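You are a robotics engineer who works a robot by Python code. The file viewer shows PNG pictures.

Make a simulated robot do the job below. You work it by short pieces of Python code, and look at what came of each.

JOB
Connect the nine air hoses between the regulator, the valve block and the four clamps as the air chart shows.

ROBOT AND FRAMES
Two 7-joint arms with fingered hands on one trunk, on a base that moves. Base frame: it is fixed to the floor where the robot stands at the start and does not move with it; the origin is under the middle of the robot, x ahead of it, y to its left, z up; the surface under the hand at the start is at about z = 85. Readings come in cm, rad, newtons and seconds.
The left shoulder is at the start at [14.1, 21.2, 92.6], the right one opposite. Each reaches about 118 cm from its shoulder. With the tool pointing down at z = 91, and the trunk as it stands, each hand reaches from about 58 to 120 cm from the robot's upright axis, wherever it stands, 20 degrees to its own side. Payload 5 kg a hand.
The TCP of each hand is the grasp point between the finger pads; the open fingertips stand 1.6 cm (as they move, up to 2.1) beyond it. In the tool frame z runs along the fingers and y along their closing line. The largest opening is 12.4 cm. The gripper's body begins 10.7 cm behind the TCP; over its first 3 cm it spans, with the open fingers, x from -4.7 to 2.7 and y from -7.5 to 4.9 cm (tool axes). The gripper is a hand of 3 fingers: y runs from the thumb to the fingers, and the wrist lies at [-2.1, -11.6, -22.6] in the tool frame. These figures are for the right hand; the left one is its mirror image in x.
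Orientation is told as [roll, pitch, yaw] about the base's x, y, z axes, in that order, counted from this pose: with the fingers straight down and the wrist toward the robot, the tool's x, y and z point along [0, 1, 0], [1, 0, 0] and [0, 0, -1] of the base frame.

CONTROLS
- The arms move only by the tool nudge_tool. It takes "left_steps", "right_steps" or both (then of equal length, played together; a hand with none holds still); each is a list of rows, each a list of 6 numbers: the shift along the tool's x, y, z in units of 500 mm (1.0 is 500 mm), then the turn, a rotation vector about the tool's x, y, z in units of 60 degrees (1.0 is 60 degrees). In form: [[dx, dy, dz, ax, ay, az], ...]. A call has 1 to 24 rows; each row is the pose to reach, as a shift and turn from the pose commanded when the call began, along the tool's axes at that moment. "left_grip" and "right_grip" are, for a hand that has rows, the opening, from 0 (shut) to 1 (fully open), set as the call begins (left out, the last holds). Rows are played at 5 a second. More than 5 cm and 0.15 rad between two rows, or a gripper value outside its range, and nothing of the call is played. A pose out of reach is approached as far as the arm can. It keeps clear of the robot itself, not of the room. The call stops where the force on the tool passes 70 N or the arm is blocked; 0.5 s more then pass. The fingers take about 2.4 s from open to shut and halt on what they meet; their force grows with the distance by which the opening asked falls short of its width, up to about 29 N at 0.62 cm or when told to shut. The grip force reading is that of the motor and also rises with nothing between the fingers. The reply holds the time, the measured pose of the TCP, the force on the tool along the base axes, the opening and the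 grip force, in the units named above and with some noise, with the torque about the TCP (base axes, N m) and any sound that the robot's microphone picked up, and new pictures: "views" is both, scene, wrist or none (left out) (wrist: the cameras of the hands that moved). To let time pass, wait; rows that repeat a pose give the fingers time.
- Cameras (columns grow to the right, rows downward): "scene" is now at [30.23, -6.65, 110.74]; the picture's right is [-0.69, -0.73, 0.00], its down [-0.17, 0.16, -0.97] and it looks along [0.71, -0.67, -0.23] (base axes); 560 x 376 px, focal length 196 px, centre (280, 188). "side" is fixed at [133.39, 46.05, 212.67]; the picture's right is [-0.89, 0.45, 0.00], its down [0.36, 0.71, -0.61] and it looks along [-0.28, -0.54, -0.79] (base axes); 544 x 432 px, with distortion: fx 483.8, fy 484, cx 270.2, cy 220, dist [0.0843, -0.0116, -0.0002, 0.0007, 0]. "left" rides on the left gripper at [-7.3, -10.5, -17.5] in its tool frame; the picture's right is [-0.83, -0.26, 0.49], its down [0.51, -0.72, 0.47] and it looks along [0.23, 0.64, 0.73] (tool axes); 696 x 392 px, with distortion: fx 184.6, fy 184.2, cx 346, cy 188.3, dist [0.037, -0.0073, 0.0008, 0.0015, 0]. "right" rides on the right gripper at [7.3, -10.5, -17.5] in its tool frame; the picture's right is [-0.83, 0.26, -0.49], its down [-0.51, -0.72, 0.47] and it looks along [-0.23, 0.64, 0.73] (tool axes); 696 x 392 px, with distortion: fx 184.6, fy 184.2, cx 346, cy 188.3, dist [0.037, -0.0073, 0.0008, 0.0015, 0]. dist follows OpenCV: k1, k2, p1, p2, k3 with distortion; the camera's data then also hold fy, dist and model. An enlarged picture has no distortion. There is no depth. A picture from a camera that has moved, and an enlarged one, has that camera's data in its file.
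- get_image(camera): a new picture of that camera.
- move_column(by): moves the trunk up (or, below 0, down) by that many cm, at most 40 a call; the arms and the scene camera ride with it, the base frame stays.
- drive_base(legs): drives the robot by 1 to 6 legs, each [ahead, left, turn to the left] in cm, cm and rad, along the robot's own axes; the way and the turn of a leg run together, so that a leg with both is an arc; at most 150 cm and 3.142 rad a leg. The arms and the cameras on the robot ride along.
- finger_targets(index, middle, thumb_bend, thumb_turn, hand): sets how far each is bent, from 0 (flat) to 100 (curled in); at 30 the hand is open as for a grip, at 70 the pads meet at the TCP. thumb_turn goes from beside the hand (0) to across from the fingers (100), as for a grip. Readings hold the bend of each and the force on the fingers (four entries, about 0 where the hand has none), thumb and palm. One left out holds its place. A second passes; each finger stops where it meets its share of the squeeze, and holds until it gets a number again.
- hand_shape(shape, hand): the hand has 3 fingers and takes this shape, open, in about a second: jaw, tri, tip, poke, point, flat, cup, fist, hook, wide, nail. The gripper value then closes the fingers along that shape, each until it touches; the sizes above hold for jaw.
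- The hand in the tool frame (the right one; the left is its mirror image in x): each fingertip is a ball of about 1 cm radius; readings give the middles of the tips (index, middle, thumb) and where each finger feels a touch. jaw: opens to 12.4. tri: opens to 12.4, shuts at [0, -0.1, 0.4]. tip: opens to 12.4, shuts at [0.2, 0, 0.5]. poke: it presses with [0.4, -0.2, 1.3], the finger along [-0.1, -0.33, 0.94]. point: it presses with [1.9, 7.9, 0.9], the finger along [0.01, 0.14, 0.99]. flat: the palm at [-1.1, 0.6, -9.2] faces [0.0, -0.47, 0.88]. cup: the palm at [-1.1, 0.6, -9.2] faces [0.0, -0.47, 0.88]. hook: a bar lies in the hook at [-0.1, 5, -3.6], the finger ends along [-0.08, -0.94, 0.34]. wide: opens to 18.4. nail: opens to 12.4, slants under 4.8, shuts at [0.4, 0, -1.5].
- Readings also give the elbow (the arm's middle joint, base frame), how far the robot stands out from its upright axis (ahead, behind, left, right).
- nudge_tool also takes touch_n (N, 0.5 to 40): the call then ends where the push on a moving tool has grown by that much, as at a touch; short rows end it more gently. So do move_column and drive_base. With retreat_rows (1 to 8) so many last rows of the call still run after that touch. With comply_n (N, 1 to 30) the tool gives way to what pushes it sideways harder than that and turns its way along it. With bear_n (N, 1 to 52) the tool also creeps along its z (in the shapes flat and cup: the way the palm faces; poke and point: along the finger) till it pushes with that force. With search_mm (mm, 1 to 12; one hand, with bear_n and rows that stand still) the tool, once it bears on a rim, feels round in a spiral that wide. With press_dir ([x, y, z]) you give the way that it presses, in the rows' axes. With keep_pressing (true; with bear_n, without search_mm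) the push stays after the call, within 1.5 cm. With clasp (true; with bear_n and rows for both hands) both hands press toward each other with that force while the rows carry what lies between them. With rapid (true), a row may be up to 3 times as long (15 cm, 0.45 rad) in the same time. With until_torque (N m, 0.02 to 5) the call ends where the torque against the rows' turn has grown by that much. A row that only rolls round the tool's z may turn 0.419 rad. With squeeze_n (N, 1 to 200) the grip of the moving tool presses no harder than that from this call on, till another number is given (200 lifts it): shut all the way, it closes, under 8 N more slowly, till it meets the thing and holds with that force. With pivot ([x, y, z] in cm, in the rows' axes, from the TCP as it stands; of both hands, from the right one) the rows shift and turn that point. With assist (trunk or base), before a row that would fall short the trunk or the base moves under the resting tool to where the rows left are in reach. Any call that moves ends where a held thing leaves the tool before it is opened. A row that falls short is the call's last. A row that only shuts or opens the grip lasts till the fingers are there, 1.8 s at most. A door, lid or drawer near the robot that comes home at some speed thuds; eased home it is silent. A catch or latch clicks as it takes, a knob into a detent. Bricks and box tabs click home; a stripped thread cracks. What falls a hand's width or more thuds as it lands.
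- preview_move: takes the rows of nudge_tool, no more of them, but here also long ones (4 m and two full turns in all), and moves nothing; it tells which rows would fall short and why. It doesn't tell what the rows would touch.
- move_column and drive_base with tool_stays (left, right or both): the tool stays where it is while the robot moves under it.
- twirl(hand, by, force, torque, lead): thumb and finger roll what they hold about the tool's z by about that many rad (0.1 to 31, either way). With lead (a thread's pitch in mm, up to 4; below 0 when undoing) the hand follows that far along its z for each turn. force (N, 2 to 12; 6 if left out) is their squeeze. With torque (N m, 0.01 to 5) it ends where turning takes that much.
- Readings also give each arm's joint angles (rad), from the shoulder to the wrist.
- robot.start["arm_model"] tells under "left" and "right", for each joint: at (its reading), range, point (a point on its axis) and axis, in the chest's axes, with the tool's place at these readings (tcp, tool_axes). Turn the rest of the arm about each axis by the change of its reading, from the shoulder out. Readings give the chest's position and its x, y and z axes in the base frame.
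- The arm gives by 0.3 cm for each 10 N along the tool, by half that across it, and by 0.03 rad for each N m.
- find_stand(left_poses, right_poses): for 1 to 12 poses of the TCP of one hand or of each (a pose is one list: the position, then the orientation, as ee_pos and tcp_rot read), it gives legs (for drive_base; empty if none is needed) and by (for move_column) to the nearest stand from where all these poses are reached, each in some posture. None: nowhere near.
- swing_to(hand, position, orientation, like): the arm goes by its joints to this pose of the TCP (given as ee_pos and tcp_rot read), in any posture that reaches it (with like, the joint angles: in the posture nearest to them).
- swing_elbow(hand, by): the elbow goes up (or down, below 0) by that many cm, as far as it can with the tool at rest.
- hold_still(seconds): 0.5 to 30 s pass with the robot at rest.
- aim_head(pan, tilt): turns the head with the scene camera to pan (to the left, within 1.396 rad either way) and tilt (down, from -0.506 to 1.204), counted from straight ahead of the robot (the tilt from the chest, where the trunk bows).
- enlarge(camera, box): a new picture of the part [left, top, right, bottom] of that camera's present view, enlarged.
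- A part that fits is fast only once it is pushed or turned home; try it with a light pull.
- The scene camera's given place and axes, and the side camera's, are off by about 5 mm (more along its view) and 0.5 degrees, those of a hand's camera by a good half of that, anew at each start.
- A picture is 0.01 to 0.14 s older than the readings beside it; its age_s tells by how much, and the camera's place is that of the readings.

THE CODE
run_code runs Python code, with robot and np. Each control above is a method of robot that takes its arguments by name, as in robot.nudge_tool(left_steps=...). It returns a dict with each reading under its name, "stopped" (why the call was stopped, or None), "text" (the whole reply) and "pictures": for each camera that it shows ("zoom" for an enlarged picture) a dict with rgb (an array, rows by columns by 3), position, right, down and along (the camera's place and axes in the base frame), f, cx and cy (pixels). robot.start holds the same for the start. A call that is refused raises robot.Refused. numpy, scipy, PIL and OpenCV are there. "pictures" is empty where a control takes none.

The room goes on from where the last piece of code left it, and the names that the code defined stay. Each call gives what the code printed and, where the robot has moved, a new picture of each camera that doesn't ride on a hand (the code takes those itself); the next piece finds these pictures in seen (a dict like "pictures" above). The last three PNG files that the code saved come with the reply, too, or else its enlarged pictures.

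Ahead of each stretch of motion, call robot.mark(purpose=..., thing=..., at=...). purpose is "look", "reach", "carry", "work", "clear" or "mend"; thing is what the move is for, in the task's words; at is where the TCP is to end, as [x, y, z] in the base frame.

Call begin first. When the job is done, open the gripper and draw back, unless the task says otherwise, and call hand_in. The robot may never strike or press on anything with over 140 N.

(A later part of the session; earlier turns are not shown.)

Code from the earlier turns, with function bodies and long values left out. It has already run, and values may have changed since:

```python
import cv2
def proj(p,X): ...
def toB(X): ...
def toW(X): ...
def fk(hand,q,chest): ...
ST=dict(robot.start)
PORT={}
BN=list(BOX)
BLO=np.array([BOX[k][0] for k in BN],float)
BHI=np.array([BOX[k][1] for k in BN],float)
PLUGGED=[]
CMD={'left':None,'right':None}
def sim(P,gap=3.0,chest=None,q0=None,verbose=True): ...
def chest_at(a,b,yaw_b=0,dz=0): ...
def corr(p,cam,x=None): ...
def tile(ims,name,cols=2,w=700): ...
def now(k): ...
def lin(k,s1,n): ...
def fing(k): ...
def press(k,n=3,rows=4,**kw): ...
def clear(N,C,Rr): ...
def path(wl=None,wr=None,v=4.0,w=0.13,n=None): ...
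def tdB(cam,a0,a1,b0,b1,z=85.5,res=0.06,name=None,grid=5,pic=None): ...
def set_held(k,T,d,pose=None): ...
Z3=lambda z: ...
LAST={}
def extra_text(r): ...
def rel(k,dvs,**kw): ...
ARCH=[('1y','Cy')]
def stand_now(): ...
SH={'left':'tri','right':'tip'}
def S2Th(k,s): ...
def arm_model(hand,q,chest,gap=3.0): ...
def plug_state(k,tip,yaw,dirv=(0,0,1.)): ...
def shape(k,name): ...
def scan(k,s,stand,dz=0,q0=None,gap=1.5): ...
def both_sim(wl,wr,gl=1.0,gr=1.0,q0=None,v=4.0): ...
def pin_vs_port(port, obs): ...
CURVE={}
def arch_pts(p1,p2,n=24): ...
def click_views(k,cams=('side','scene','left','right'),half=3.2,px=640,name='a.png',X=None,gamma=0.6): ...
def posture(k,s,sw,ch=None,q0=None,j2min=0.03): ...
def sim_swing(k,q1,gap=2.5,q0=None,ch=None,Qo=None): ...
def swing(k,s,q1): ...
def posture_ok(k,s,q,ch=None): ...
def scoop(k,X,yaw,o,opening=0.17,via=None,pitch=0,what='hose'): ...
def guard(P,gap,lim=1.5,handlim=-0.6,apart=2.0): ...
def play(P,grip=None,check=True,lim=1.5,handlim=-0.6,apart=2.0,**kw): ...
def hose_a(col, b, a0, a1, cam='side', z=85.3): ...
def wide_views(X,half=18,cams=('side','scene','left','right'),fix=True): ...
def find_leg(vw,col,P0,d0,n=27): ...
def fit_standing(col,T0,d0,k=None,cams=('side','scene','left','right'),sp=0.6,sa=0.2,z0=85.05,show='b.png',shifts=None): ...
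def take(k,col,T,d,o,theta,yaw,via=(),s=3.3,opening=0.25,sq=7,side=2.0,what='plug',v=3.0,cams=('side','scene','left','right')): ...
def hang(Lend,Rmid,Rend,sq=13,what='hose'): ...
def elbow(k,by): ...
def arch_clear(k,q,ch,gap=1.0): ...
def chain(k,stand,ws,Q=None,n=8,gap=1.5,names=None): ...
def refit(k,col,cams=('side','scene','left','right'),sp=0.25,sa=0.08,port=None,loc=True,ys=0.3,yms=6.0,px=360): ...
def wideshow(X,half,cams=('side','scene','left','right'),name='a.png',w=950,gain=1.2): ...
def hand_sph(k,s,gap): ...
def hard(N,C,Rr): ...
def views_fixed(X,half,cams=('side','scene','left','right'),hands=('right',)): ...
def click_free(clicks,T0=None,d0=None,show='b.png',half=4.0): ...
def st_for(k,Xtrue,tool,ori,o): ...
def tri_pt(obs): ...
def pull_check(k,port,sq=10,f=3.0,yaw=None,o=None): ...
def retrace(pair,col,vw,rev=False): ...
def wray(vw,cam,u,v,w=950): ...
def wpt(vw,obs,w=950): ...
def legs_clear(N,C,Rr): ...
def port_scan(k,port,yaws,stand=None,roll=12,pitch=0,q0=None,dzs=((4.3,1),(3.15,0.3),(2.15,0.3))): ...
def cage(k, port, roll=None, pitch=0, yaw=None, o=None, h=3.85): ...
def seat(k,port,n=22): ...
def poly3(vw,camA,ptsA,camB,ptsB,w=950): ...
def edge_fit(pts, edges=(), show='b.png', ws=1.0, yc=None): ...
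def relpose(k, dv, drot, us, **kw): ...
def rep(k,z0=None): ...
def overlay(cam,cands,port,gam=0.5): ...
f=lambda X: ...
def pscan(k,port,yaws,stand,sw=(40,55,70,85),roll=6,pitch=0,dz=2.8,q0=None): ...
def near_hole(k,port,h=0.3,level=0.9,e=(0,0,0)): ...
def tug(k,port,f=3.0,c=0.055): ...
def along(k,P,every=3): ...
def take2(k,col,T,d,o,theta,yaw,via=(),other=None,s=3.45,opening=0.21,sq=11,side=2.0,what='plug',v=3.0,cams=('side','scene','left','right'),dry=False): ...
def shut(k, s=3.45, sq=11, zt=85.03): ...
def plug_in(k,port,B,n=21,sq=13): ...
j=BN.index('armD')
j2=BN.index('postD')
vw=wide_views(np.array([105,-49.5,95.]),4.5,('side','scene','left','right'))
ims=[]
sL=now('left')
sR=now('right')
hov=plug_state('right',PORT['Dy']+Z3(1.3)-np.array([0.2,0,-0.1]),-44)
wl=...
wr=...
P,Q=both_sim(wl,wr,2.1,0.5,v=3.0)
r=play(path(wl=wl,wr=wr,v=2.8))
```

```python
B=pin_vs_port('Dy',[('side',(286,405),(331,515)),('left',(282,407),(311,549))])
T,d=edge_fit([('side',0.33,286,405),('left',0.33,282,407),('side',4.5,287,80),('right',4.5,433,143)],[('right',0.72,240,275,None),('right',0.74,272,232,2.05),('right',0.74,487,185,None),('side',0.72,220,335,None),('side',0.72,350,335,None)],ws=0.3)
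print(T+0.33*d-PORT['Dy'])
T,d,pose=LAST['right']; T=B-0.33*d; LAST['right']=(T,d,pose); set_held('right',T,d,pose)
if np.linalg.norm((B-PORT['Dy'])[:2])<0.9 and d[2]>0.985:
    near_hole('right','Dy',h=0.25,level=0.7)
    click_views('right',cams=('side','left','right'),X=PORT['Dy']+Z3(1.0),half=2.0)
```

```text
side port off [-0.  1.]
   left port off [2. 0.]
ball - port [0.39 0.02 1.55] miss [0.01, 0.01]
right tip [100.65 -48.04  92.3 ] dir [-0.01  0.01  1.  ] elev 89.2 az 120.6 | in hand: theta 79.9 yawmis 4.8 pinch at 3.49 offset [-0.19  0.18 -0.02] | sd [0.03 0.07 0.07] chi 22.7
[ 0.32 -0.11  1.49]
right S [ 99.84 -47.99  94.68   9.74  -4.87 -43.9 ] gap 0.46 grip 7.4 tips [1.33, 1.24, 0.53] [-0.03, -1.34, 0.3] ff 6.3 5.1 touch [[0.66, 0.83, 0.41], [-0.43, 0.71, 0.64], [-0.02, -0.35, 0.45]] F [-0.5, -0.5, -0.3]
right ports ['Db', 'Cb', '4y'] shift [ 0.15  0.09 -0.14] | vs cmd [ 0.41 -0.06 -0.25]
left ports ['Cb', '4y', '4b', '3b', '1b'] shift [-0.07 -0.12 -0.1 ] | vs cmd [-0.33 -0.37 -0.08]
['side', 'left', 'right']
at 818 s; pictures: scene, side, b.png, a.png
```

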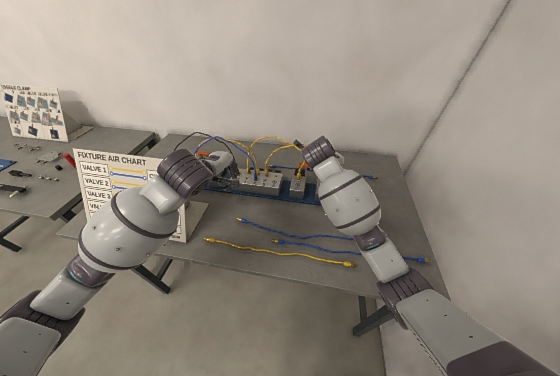

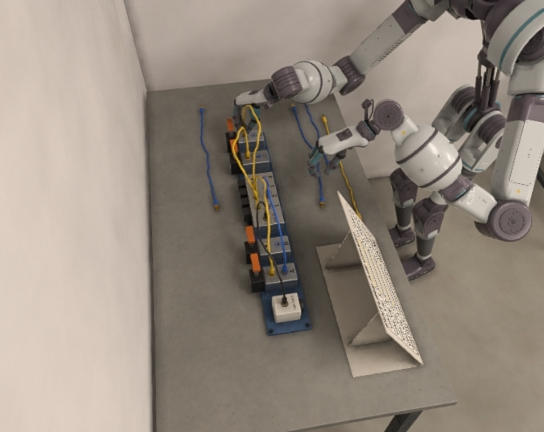

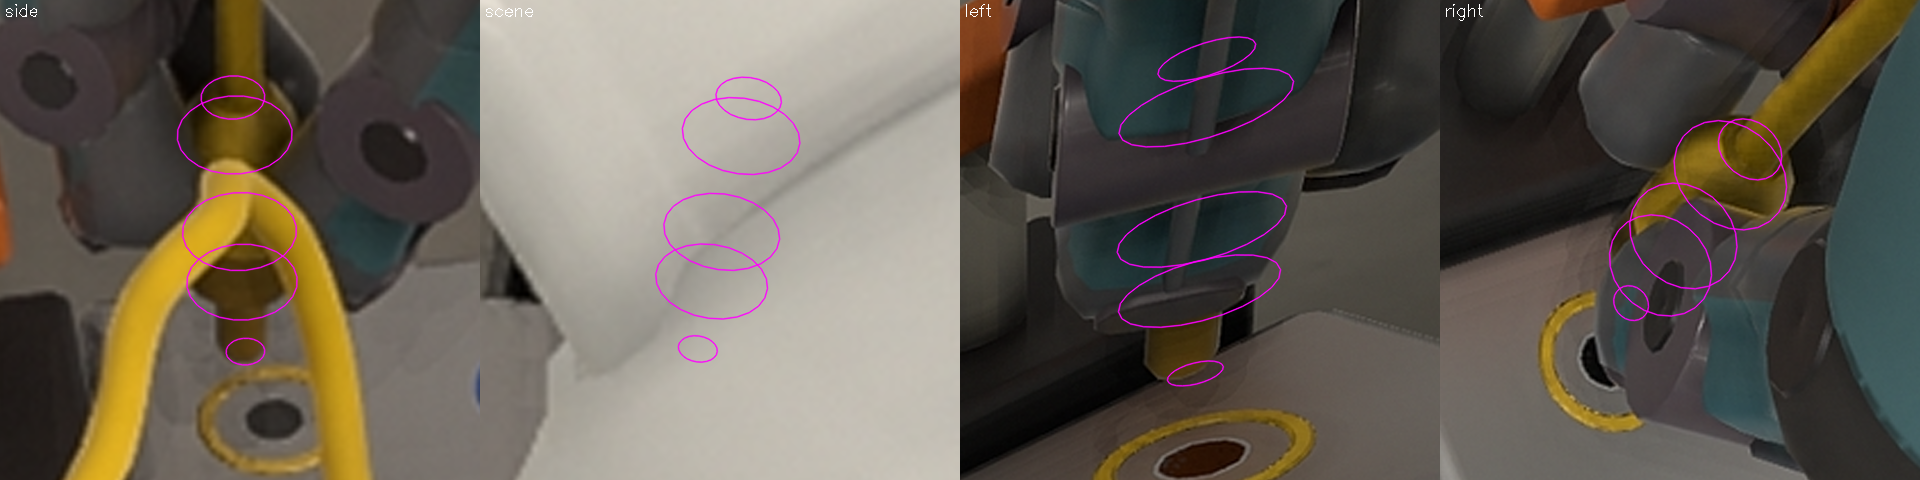

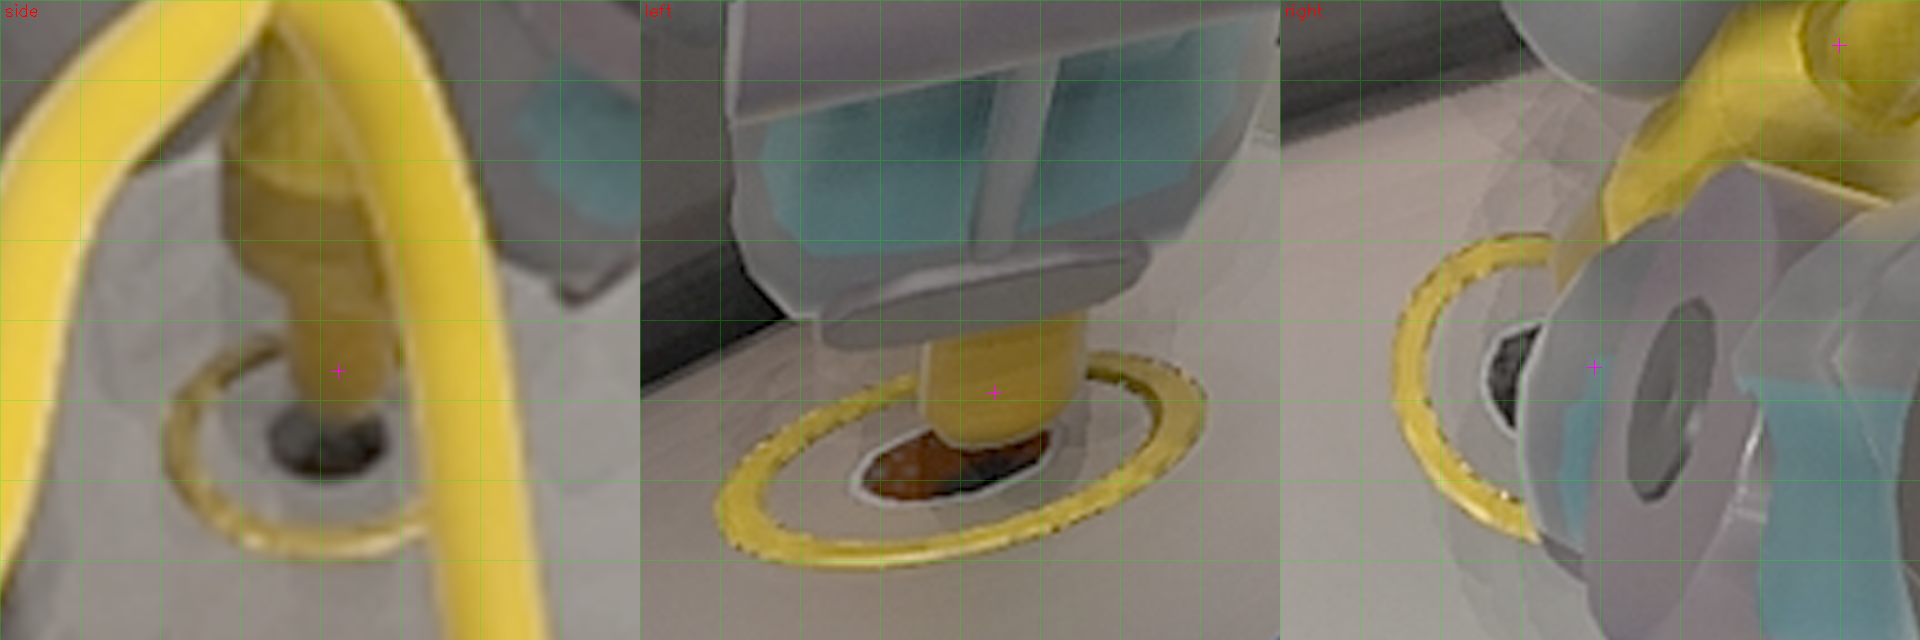

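```python
B=pin_vs_port('Dy',[('side',(342,375),(327,443)),('left',(360,395),(316,462))])
ok=plug_in('right','Dy',B,sq=12); print(ok)
click_views('right',cams=('side','left','right'),X=PORT['Dy']+Z3(1.0),half=2.6)
```

```text
side port off [-0.  3.]
   left port off [3. 1.]
ball - port [-0.13 -0.12  0.44] miss [0.0, 0.0]
  > stops so far: 1 | stopped in row 7 (right hand): the force on the tool changed by as much as was asked; the commanded pose now lies on the row's line, as far along as the tool got
right S [100.07 -47.82  94.09   9.63  -4.87 -43.9 ] gap 0.46 grip 10.4 tips [1.19, 1.16, 0.5] [-0.03, -1.34, 0.3] ff 8.3 7.8 touch [[0.61, 0.88, 0.36], [-0.6, 0.61, 1.02], [0.05, -0.56, 0.44]] F [-1.6, 0.3, 0.0]
   sank 0.59 F [-1.62 -0.18  0.  ] M [-0.04 -0.   -0.02] [8.3, 6.9, 0.0, 0.0, 7.8, 0.0] [[1.19, 1.16, 0.5], [-1.24, 1.02, 0.47], [-0.03, -1.34, 0.3]]
depth 0.48
  > heard: snap | stops so far: 1
right S [100.04 -47.81  93.06   9.97  -5.04 -44.07] gap 0.4 grip 12.2 tips [1.19, 1.16, 0.5] [0.09, -1.18, 0.34] ff 11.3 12.1 touch [[0.74, 0.83, 0.43], [-0.54, 0.58, 1.12], [-0.03, -0.39, 0.42]] F [-1.85, -0.59, 10.66]
   sank 1.62 F [-1.6  -1.11 10.66] M [-0.08 -0.04  0.01] [11.3, 9.5, 0.1, 0.1, 12.1, 0.0] [[1.19, 1.16, 0.5], [-1.24, 1.02, 0.47], [0.09, -1.18, 0.34]]
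True
right ports ['Db', 'Cb', '4y'] shift [ 0.1  -0.06 -0.11] | vs cmd [ 0.27  0.03 -0.05]
left ports ['Cb', '4y', '4b', '3b', '1b'] shift [-0.01  0.02 -0.02] | vs cmd [-0.44 -0.35 -0.08]
['side', 'left', 'right']
at 822 s; pictures: scene, side, a.png
```

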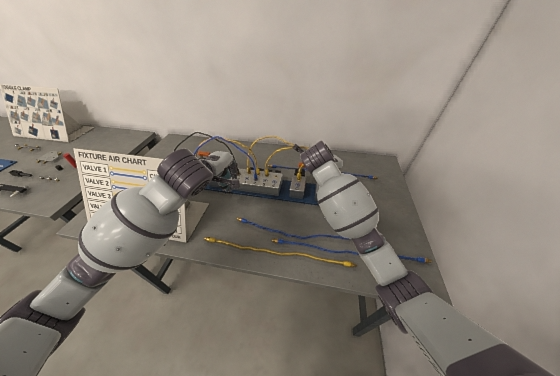

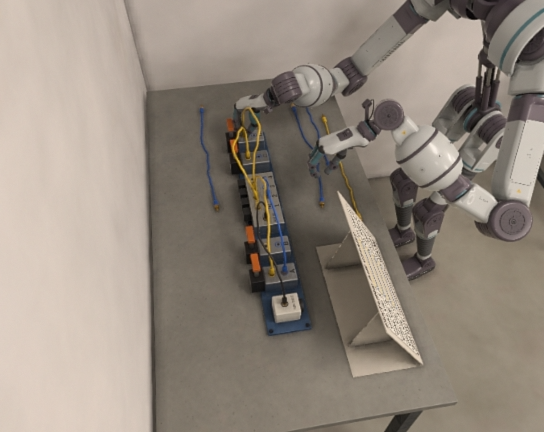

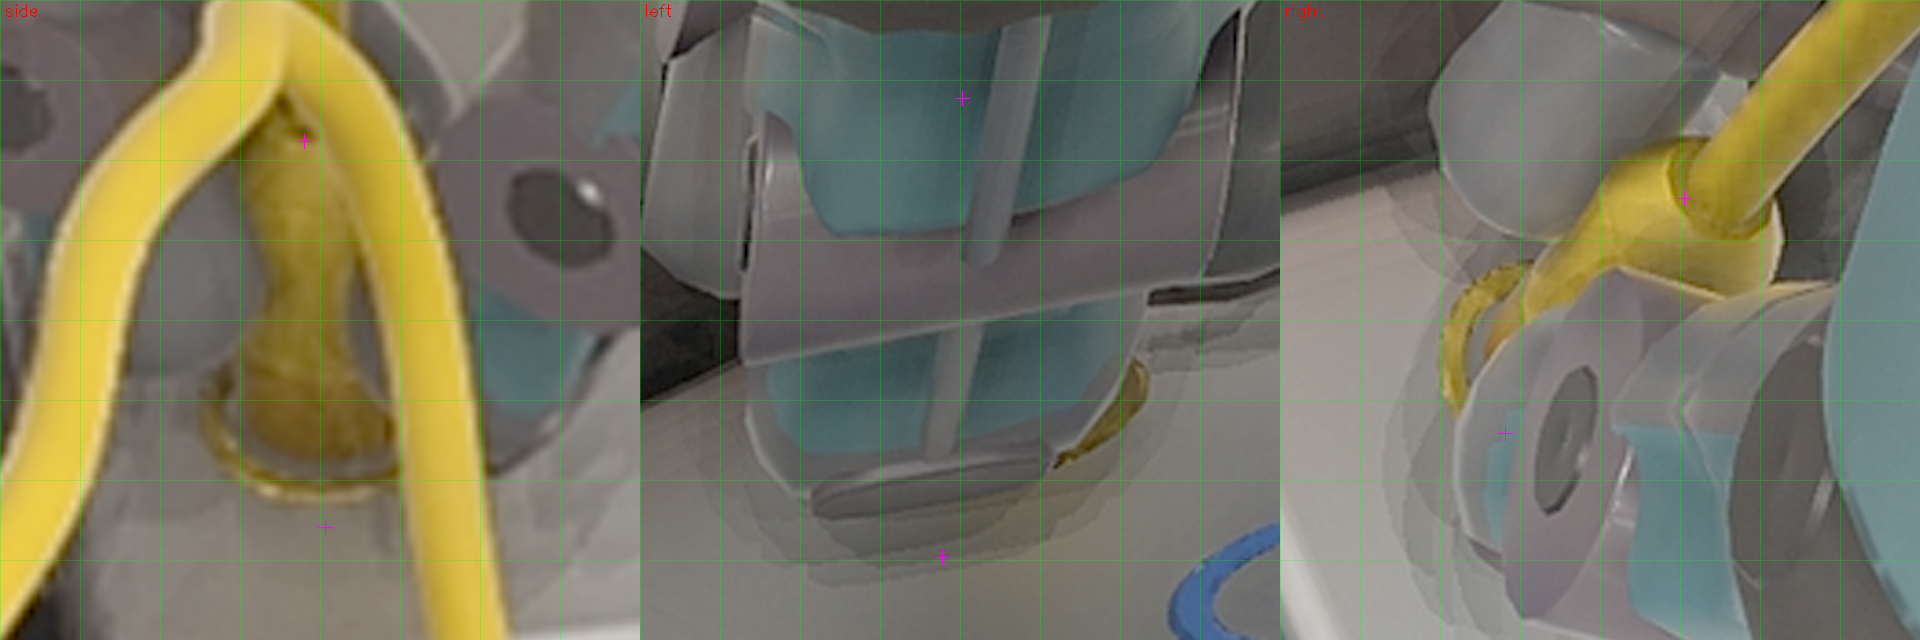

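```python
ok=tug('right','Dy'); print(ok)
if ok: PLUGGED.append('Dy')
vw=wideshow([97,-36,103],18,cams=('side','scene','left','right'))
im=tdB('side',60,92,-90,5,z=85.4,res=0.06,name='b.png')
```

```text
> stops so far: 1
right S [100.13 -47.86  93.14   9.74  -4.98 -43.96] gap 0.4 grip 11.8 tips [1.19, 1.16, 0.5] [0.09, -1.18, 0.34] ff 9.7 10.2 touch [[0.72, 0.8, 0.37], [-0.64, 0.6, 1.11], [0.01, -0.47, 0.4]] F [-2.84, -0.51, 1.61]
   sank -0.08 F [-2.57 -1.32  1.61] M [-0.01  0.08 -0.01] [9.7, 9.3, 0.0, 0.0, 10.2, 0.0] [[1.19, 1.16, 0.5], [-1.24, 1.02, 0.47], [0.09, -1.18, 0.34]]
  > stops so far: 1
right S [100.13 -47.88  93.17   9.57  -4.81 -43.85] gap 0.32 grip 11.8 tips [1.2, 1.11, 0.56] [0.11, -1.21, 0.28] ff 9.1 9.7 touch [[0.64, 0.76, 0.46], [-0.59, 0.64, 1.1], [-0.05, -0.43, 0.38]] F [-2.17, -0.51, -3.3]
   sank -0.11 F [-1.92 -1.12 -3.3 ] M [-0.04  0.05  0.01] [9.1, 7.9, 0.0, 0.0, 9.7, 0.0] [[1.2, 1.11, 0.56], [-1.24, 1.02, 0.47], [0.11, -1.21, 0.28]]
pull 3.3 N, hand rose 0.11
True
['side', 'scene', 'left', 'right']
at 823 s; pictures: scene, side, a.png, b.png
```

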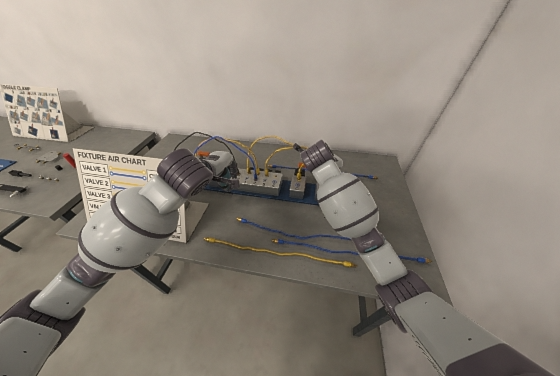

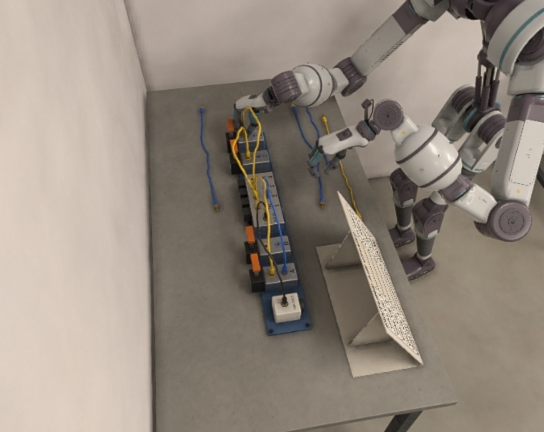

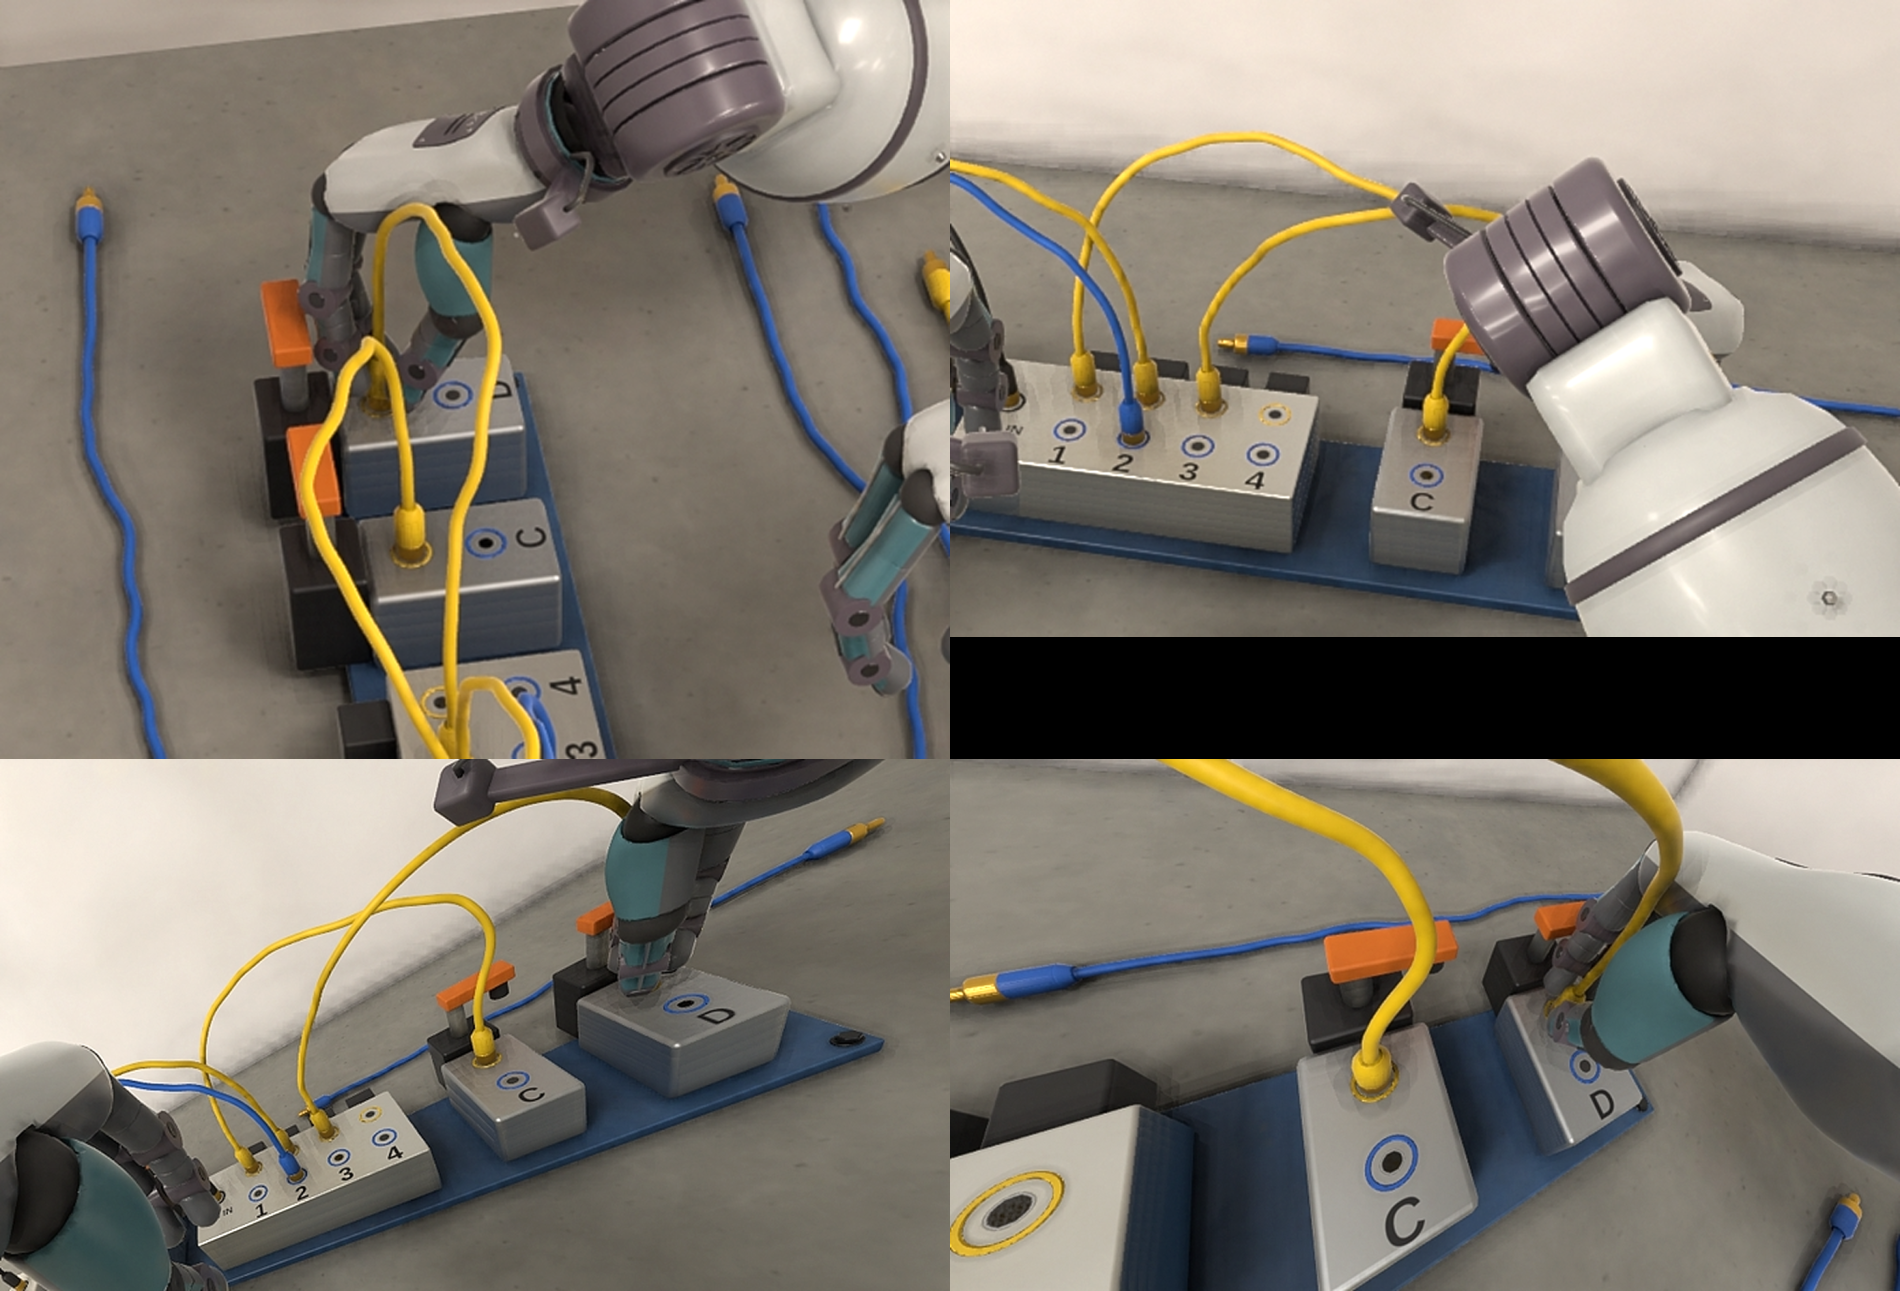

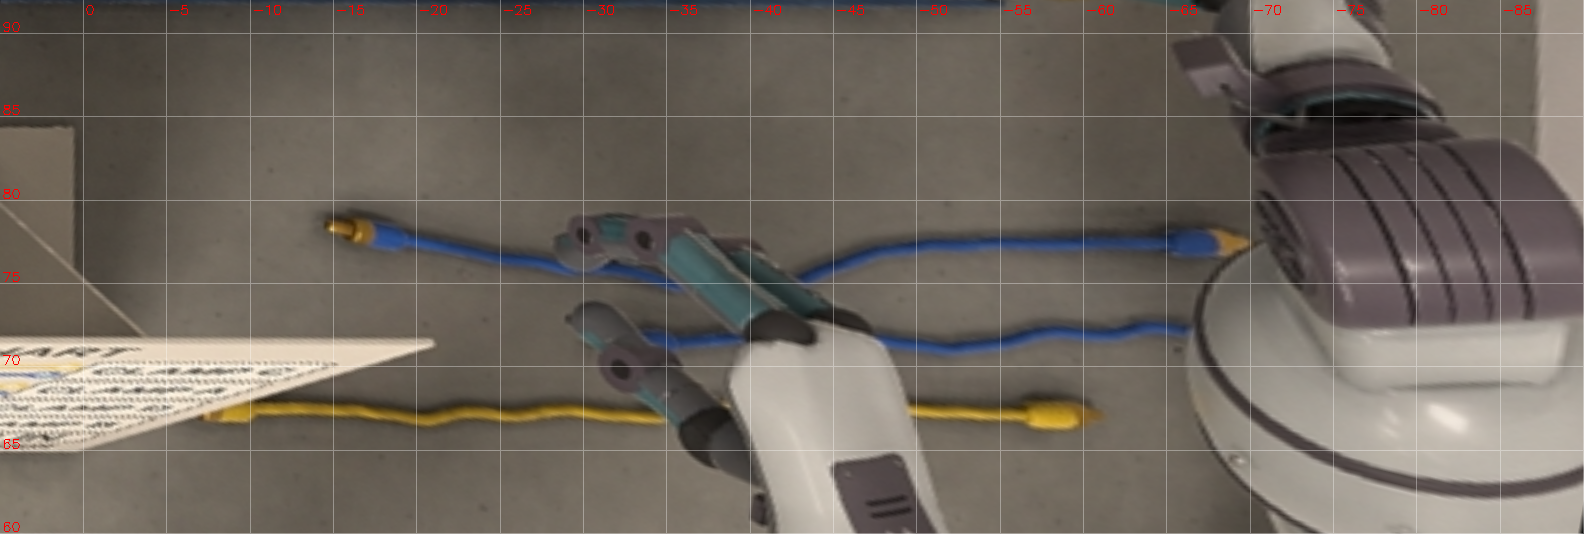

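```python
SHo=dict(SH); SH['right']='nail'; SH['left']='nail'; st=stand_now(); print(st)
for stand in (st,(14,-43,10),(9,-43,10)):
    ch=chest_at(*stand)
    for k,yaws in (('right',(-10,5)),('left',(0,15))):
        for yaw in yaws:
            s=np.array([67.2,-28,86.2,0,-1,yaw]); out=scan(k,s,stand,q0=np.array(ST[k+'_joint angles']),gap=2.0)
            good=[o for o in out if o[2]>0.08]
            txt=' '.join('sw%.0f:%.2f/%.1f/%d'%(o[0],o[2],clear(*arm_model(k,o[3],ch,2.0))[1][0],toB(fk(k,o[3],ch)[2][3])[1]) for o in good[::3])
            print(np.round(stand),k,yaw,txt)
SH.update(SHo)
```

```text
[ 20.58 -42.75  10.64]
[ 21. -43.  11.] right -10 sw-19:0.15/23.1/-49 sw-1:0.22/23.1/-57 sw16:0.09/23.1/-64
[ 21. -43.  11.] right 5 sw-22:0.13/25.2/-49 sw-3:0.32/25.2/-58 sw14:0.25/25.2/-65 sw31:0.19/25.2/-70 sw46:0.17/25.2/-73 sw61:0.20/25.2/-74 sw76:0.26/25.2/-73 sw91:0.32/25.2/-69 sw108:0.32/25.2/-64
[ 21. -43.  11.] left 0 sw-21:0.12/24.2/-35 sw-3:0.18/24.2/-22 sw15:0.18/24.2/-10 sw32:0.18/22.2/0 sw48:0.18/20.0/8 sw62:0.18/18.7/13 sw74:0.18/17.8/15 sw86:0.18/17.4/16 sw99:0.18/17.2/15 sw113:0.18/17.5/11
[ 21. -43.  11.] left 15 sw-21:0.14/23.8/-35 sw-3:0.19/23.8/-22 sw15:0.19/23.8/-10 sw32:0.19/22.7/0 sw47:0.19/20.2/6 sw61:0.19/18.7/11 sw74:0.19/17.7/13 sw87:0.19/17.3/13 sw100:0.19/17.4/12 sw116:0.19/18.3/7
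[ 14 -43  10] right -10 sw-17:0.12/23.1/-47 sw1:0.26/23.1/-56 sw18:0.15/23.1/-63 sw34:0.10/23.1/-68 sw50:0.09/23.1/-71 sw64:0.14/23.1/-71 sw79:0.22/23.1/-70 sw95:0.35/23.1/-67 sw112:0.39/23.1/-62
[ 14 -43  10] right 5 sw-20:0.09/25.2/-47 sw-1:0.33/25.2/-56 sw17:0.30/25.2/-64 sw33:0.26/25.2/-70 sw49:0.27/25.2/-74 sw64:0.31/25.2/-75 sw80:0.39/25.2/-74 sw95:0.43/25.2/-71 sw112:0.38/25.2/-66
[ 14 -43  10] left 0 sw-22:0.08/24.2/-36 sw-3:0.31/24.2/-24 sw15:0.31/24.2/-11 sw32:0.31/22.9/-1 sw49:0.31/21.0/6 sw63:0.31/19.9/11 sw76:0.31/19.4/14 sw88:0.31/19.2/15 sw101:0.31/19.3/13 sw116:0.27/19.9/10
[ 14 -43  10] left 15 sw-21:0.10/23.8/-35 sw-2:0.32/23.8/-23 sw16:0.32/23.8/-11 sw33:0.32/23.5/-1 sw48:0.32/21.3/5 sw63:0.32/20.0/10 sw76:0.32/19.4/12 sw89:0.32/19.2/12 sw103:0.32/19.6/10 sw119:0.23/20.8/6
[  9 -43  10] right -10 sw-16:0.10/23.1/-46 sw3:0.30/23.1/-55 sw20:0.20/23.1/-62 sw36:0.16/23.1/-67 sw52:0.17/23.1/-71 sw67:0.22/23.1/-72 sw82:0.31/23.1/-71 sw98:0.44/23.1/-68 sw115:0.37/23.1/-63
[  9 -43  10] right 5 sw-12:0.16/25.2/-49 sw6:0.39/25.2/-58 sw24:0.34/25.2/-66 sw40:0.33/25.2/-71 sw56:0.36/25.2/-74 sw72:0.42/25.2/-75 sw87:0.51/25.2/-74 sw103:0.52/25.2/-70 sw120:0.29/25.2/-64
[  9 -43  10] left 0 sw-16:0.14/24.2/-32 sw2:0.41/24.2/-20 sw20:0.43/24.2/-9 sw38:0.43/22.9/0 sw53:0.43/21.5/7 sw68:0.43/20.7/11 sw81:0.43/20.5/13 sw94:0.43/20.6/13 sw108:0.43/21.1/11 sw123:0.19/22.0/6
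[  9 -43  10] left 15 sw-15:0.16/23.8/-32 sw3:0.42/23.8/-20 sw21:0.39/23.8/-9 sw38:0.39/23.5/0 sw54:0.42/21.8/6 sw68:0.43/20.9/9 sw82:0.43/20.7/11 sw96:0.43/20.9/11 sw111:0.40/21.7/8 sw127:0.15/23.4/2
at 823 s; pictures: none, as the robot has not moved
```

```python
sR=now('right'); sL=now('left')
xv=np.array([-np.sin(np.radians(-44)),np.cos(np.radians(-44)),0]); yv=np.array([np.cos(np.radians(-44)),np.sin(np.radians(-44)),0])
w1=sR+np.r_[-0.4*yv-0.3*xv+Z3(2.5),0,0,0]; w2=sR+np.r_[-0.6*yv-3.0*xv+Z3(6),0,-2,2]; w3=np.array([92,-51,103,4,-8,-25]); w4=np.array([84,-46,101,0,-8,-8])
P,Q=both_sim(None,[w1,w2,w3,w4],2.0,1.5,v=3.5); along('right',P,3)
a0,yw=hose_a('y',-27,64,70); 
SH['right']='nail'; tg=np.array([a0+0.1,-27.3,86.3,0,-1,3])
Lw=np.array([83,-9.5,104,-4,-15,8])
P,Q=both_sim([sL+(Lw-sL)*u for u in (0.1,0.2,0.4,0.7,0.9,1,1)],[w1,w2,w3,w4,np.array([72,-33,96,0,-5,2]),tg+np.array([0,0,6,0,0,0]),tg],2.0,1.9,v=3.5); along('right',P,3); SH['right']='tri'
```

```text
sim right N 11 | near -0.0 tip plugDy 0 | chart 35.9 cam 0 | ikerr 0.00 lim 0.09 q [ 0.71  0.45 -0.55  2.26  0.01 -1.89  0.89] elbow [ 52.7  -77.57  95.52]
 arms apart 9.4 cam cam 10
  arches right 6.6 thenar 1y-Cy 0
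0 [100 -48  93  10  -5 -44] el [ 56 -69  95] sw 27 j6 0.21
3 [ 98 -49  98  10  -6 -43] el [ 57 -70  96] sw 28 j6 0.13
6 [ 92 -51 103   4  -8 -25] el [ 56 -76  97] sw 33 j6 0.09
9 [ 85 -47 101   0  -8  -9] el [ 53 -78  96] sw 35 j6 0.11
10 [ 84 -46 101   0  -8  -8] el [ 53 -78  96] sw 35 j6 0.12
hose at a=67.21 slope -3.4 deg, width 0.67, cols 100%
 sim left N 21 | near 6.0 palm1 CHART 17 | chart 6.0 palm1 17 | ikerr 0.00 lim 0.23 q [ 0.72  0.77 -0.44  2.2   0.46 -1.35  0.73] elbow [ 32.18  13.76 103.36]
 sim right N 21 | near -0.1 imid armD 0 | chart 24.9 cam 20 | ikerr 0.00 lim 0.08 q [ 0.54  0.25 -0.95  2.15 -0.23 -1.78  1.03] elbow [ 43.94 -69.16  89.12]
 arms apart 9.5 cam cam 13
  arches left 11.4 PIP 2b-Ab 16
  arches right 6.6 thenar 1y-Cy 0
0 [100 -48  95  10  -5 -44] el [ 56 -69  95] sw 27 j6 0.22
3 [ 98 -49  99  10  -7 -42] el [ 56 -71  96] sw 28 j6 0.17
6 [ 91 -51 103   4  -8 -24] el [ 54 -77  97] sw 34 j6 0.13
9 [ 83 -46 101   0  -8  -7] el [ 52 -78  95] sw 36 j6 0.17
12 [ 77 -39  98   0  -7  -1] el [ 50 -75  93] sw 33 j6 0.15
15 [ 71 -32  95   0  -4   2] el [ 48 -70  91] sw 29 j6 0.11
18 [ 67 -27  90   0  -1   3] el [ 45 -68  89] sw 25 j6 0.15
20 [ 67 -27  86   0  -1   3] el [ 44 -69  89] sw 25 j6 0.23
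at 823 s; pictures: 3881_zoom.png
```

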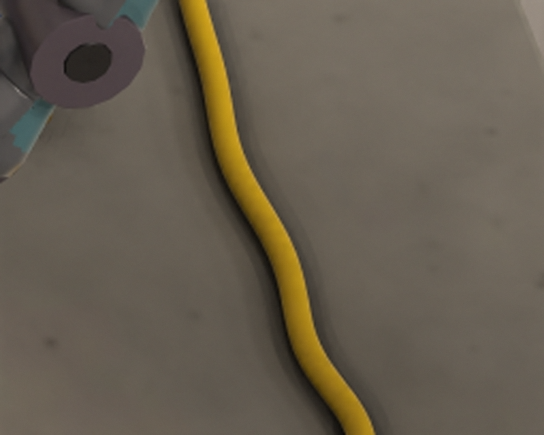

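```python
robot.mark(purpose='clear',thing='yellow plug in clamp D',at=S2Th('right',w4)[0].tolist())
r=rel('right',[Z3(-0.1),Z3(-0.1)-0.1*yv,Z3(-0.1)-0.25*yv],right_grip=0.11); rep('right')
r=play(path(wl=[sL+(Lw-sL)*u for u in (0.1,0.3,0.7,1)],wr=[w1,w2,w3,w4],v=3.2)); print(extra_text(r)); fing('right')
ARCH.append(('3y','Dy')); vwa=wide_views(np.array([100,-35,103.]),22,('side','scene','left','right'))
retrace(('3y','Dy'),'y',vwa); retrace(('1y','Cy'),'y',vwa); print(np.round(CURVE[('3y','Dy')][::5],1))
robot.mark(purpose='reach',thing='yellow hose for valve 4',at=S2Th('right',tg)[0].tolist())
shape('right','nail'); CMD['right']=None
P=path(wr=[np.array([72,-33,96,0,-5,2]),tg+np.array([0,0,3,0,0,0])],v=3.5); sim(P,gap=2.0)
r=play(P,grip={'right':0.15}); print(extra_text(r)); fing('right')
a1,_=hose_a('y',-25,64.5,70,cam='right'); a2,_=hose_a('y',-25,64.5,70)
vw=wideshow([67.3,-27.3,86.5],6,cams=('side','right','scene'))
```

```text
> stops so far: 1
right S [100.12 -47.63  93.23   9.8   -4.87 -44.02] gap 1.25 grip 0.0 tips [1.19, 1.74, 0.52] [-0.01, -1.66, 0.44] ff 1.7 0.1 touch [[2.1, 4.07, -2.24], None, None] F [-0.7, 0.1, -0.3]
   sank -93.23 F [-0.7  -0.11 -0.3 ] M [ 0.02 -0.02  0.02] [1.7, 0.2, 0.0, 0.0, 0.1, 0.0] [[1.19, 1.74, 0.52], [-1.29, 1.53, 0.53], [-0.01, -1.66, 0.44]]
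stops so far: 1
right S [ 83.74 -45.98 100.67  -0.11  -8.02  -8.26] gap 1.34 grip 0.1 tips [1.16, 1.53, 0.53] [0.02, -1.77, 0.32] ff 0.1 0.0 touch None F [0.6, 0.7, 0.5]
('3y', 'Dy') apex [ 97.1 -35.1 110. ] a range [ 96.7 100.5]
('1y', 'Cy') apex [106.3 -24.3 107.9] a range [100.3 106.3]
[[100.5 -22.2  94.4]
 [100.4 -22.8  99.3]
 [ 99.6 -25.2 103.5]
 [ 97.8 -28.  107.2]
 [ 96.7 -32.2 109.6]
 [ 97.6 -37.1 109.9]
 [ 98.2 -41.8 108.4]
 [ 99.2 -45.5 105.3]
 [ 99.9 -47.6 100.9]
 [100.3 -48.   95.9]]
 sim right N 10 | near 4.7 el1 table 4 | chart 25.0 MCP 9 | ikerr 0.00 lim 0.11 q [ 0.57  0.24 -0.94  2.19 -0.21 -1.85  1.01] elbow [ 45.14 -68.17  89.47]
 arms apart 9.5 cam cam 4
stops so far: 1
right S [ 67.43 -27.3   89.6    0.06  -1.09   2.85] gap 2.13 grip 0.0 tips [0.53, 1.9, -1.38] [0.34, -2.21, -1.53] ff 0.0 0.0 touch None F [-0.4, 0.7, -0.6]
hose at a=67.26 slope 0.1 deg, width 0.69, cols 100%
hose at a=67.16 slope 0.1 deg, width 0.68, cols 100%
['side', 'right', 'scene']
at 830 s; pictures: scene, side, a.png
```

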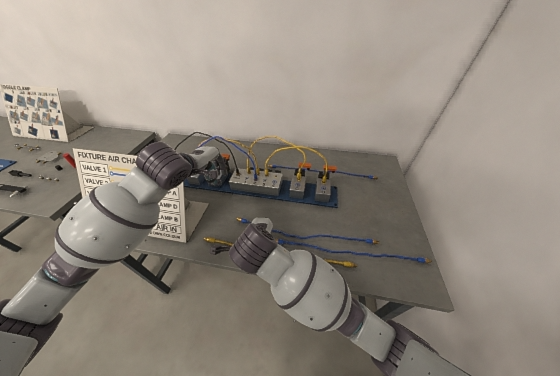

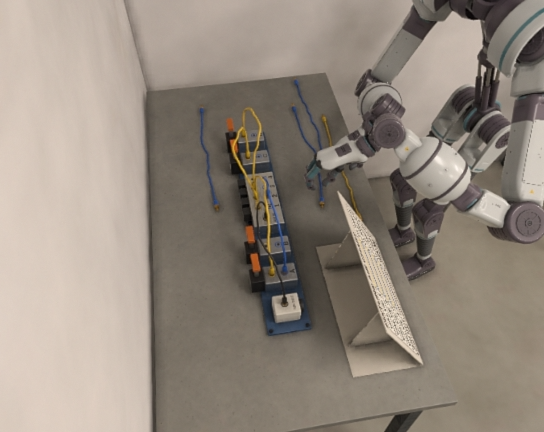

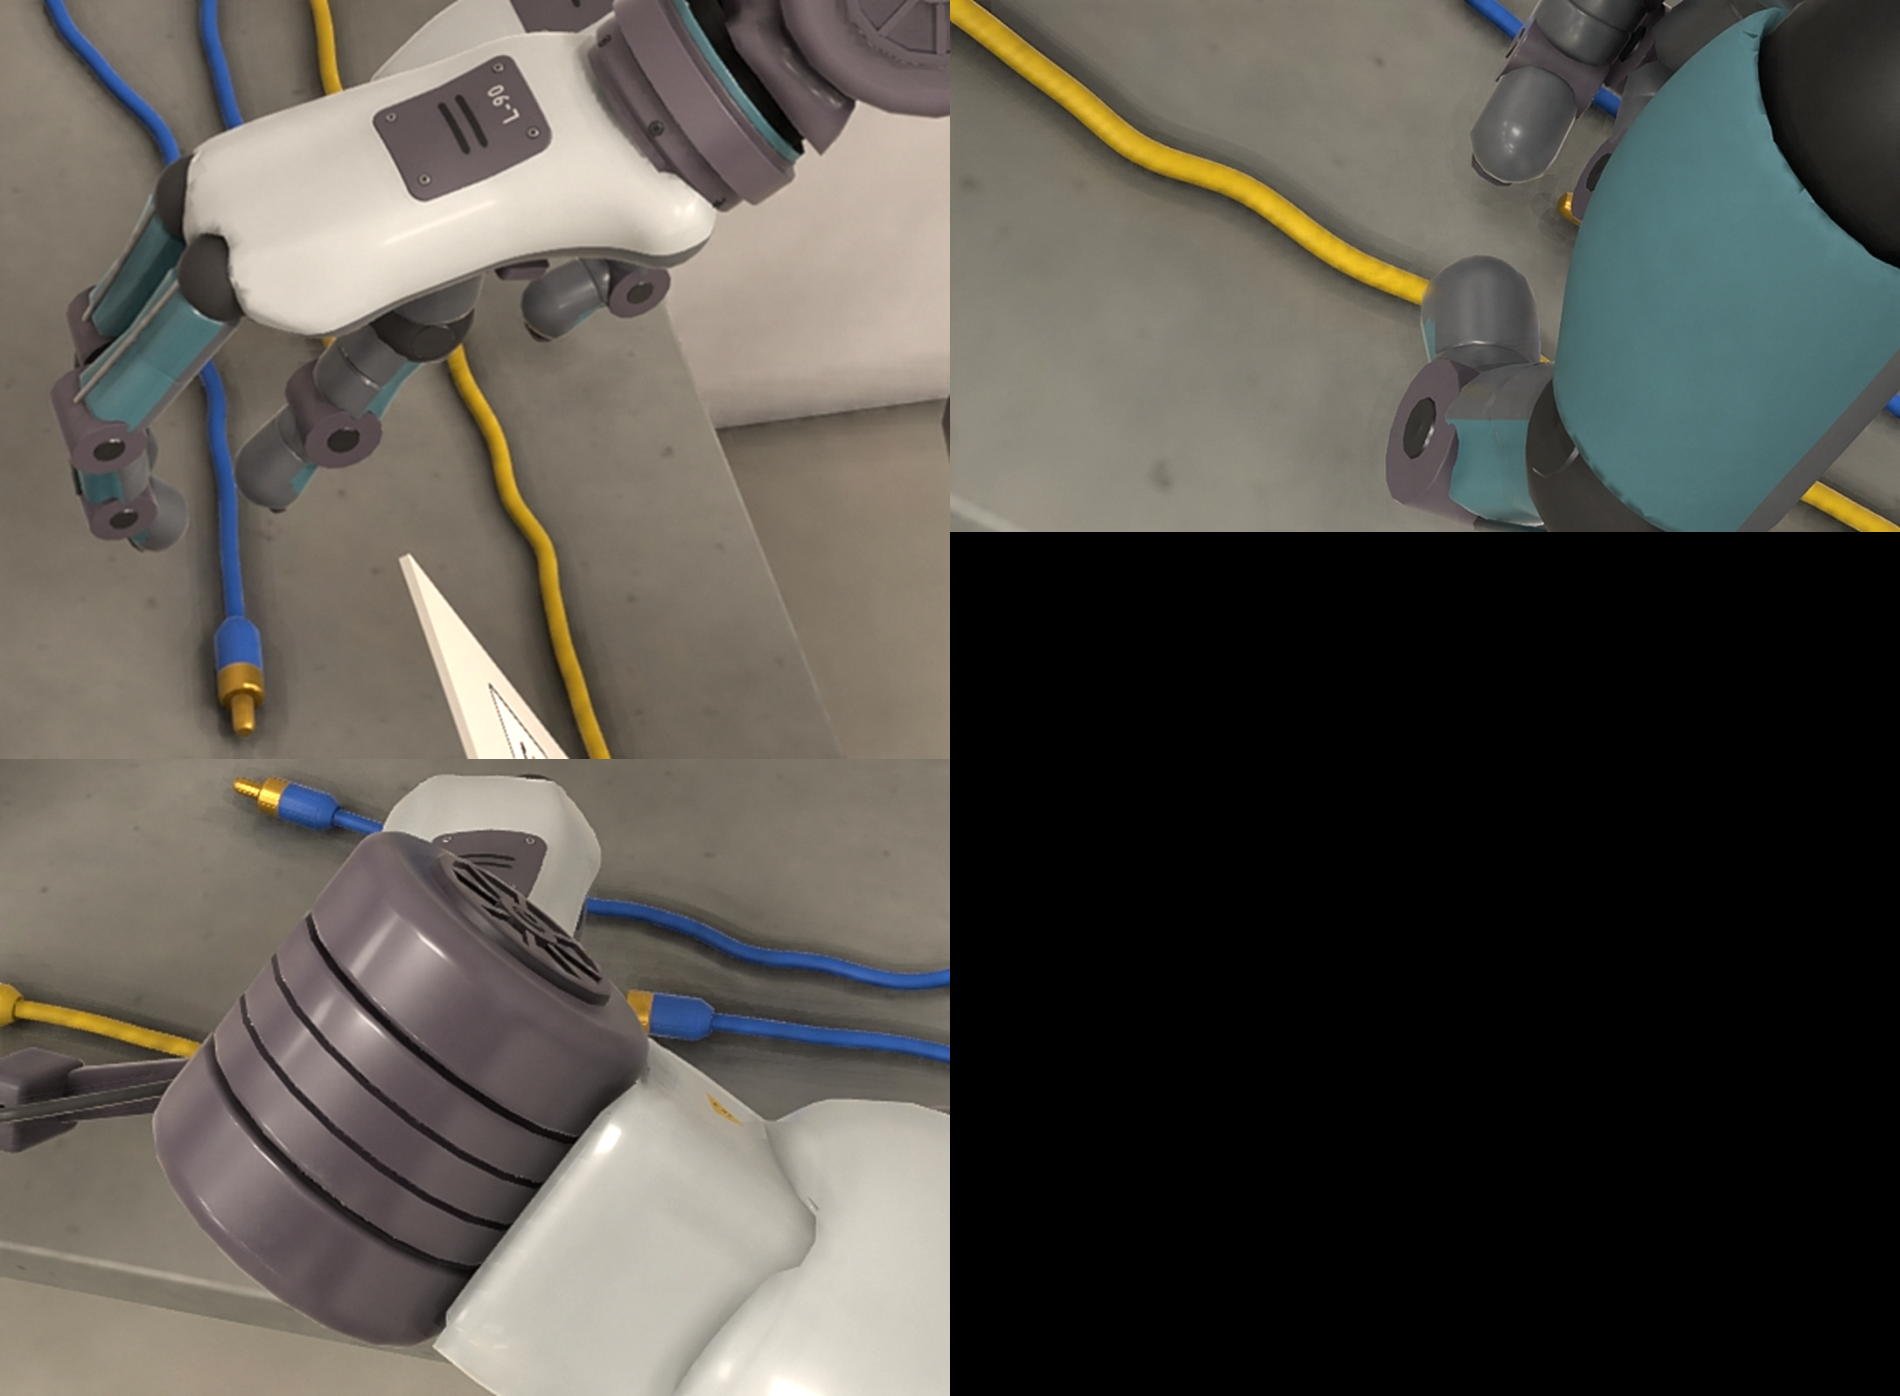

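```python
tg=np.array([67.25,-27.3,86.25,0,-1,3])
r=play({'right':lin('right',tg,4)},touch_n=3); fing('right')
r=press('right',n=3.5,rows=4); rep('right',86.3)
if max(ST['right_finger forces'])<1.0: r=press('right',n=3.5,rows=3); rep('right',86.3)
if max(ST['right_finger forces'])>=1.0:
    robot.mark(purpose='carry',thing='yellow hose for valve 4',at=toW(np.array([86,-36,106.])).tolist())
    r=press('right',n=3.5,rows=3,right_grip=0.0,squeeze_n=5); rep('right',86.0)
    r=rel('right',[Z3(x) for x in (0.8,1.6,2.4,3.4,4.6)]); rep('right',86.0)
vw=wideshow([67.3,-27.3,89],9,cams=('right','left'))
```

```text
right S [ 67.39 -27.41  86.37   0.06  -1.09   2.85] gap 1.78 grip 0.1 tips [0.53, 1.9, -1.38] [0.27, -2.03, -1.51] ff 0.0 0.0 touch None F [-0.1, 0.1, 0.3]
right S [ 67.34 -27.3   86.09   0.06  -1.09   2.85] gap 1.81 grip 0.1 tips [0.58, 1.86, -1.5] [0.27, -2.03, -1.51] ff 2.0 1.7 touch [[1.04, 1.3, -0.53], None, [0.06, -1.63, -0.46]] F [-0.13, -0.19, 0.49]
   sank 0.21 F [-0.07 -0.22  0.49] M [-0.01  0.02 -0.05] [2.0, 0.1, 0.0, 0.1, 1.7, 0.0] [[0.58, 1.86, -1.5], [-1.32, -0.36, -5.73], [0.27, -2.03, -1.51]]
right S [ 67.36 -27.32  86.1    0.17  -1.09   2.85] gap 0.02 grip 0.1 tips [0.75, 0.79, -1.32] [0.25, -1.2, -1.65] ff 4.2 1.6 touch [[1.23, 0.17, -0.5], None, [0.27, -0.97, -0.47]] F [0.44, -0.24, 3.42]
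   sank -0.10 F [ 0.49 -0.1   3.42] M [ 0.08  0.04 -0.04] [4.2, 0.0, 0.0, 0.0, 1.6, 0.1] [[0.75, 0.79, -1.32], [-1.32, -0.36, -5.73], [0.25, -1.2, -1.65]]
  > stops so far: 1
right S [ 67.21 -27.43  90.29   0.06  -1.09   2.97] gap 0.02 grip 5.6 tips [0.75, 0.79, -1.32] [0.25, -1.2, -1.65] ff 0.0 0.0 touch None F [0.0, 0.2, -1.4]
   sank -4.29 F [-0.06  0.19 -1.4 ] M [-0.04 -0.01 -0.03] [0.0, 0.0, 0.0, 0.1, 0.0, 0.0] [[0.75, 0.79, -1.32], [-1.34, -0.3, -6.85], [0.25, -1.2, -1.65]]
['right']
at 836 s; pictures: scene, side, a.png
```

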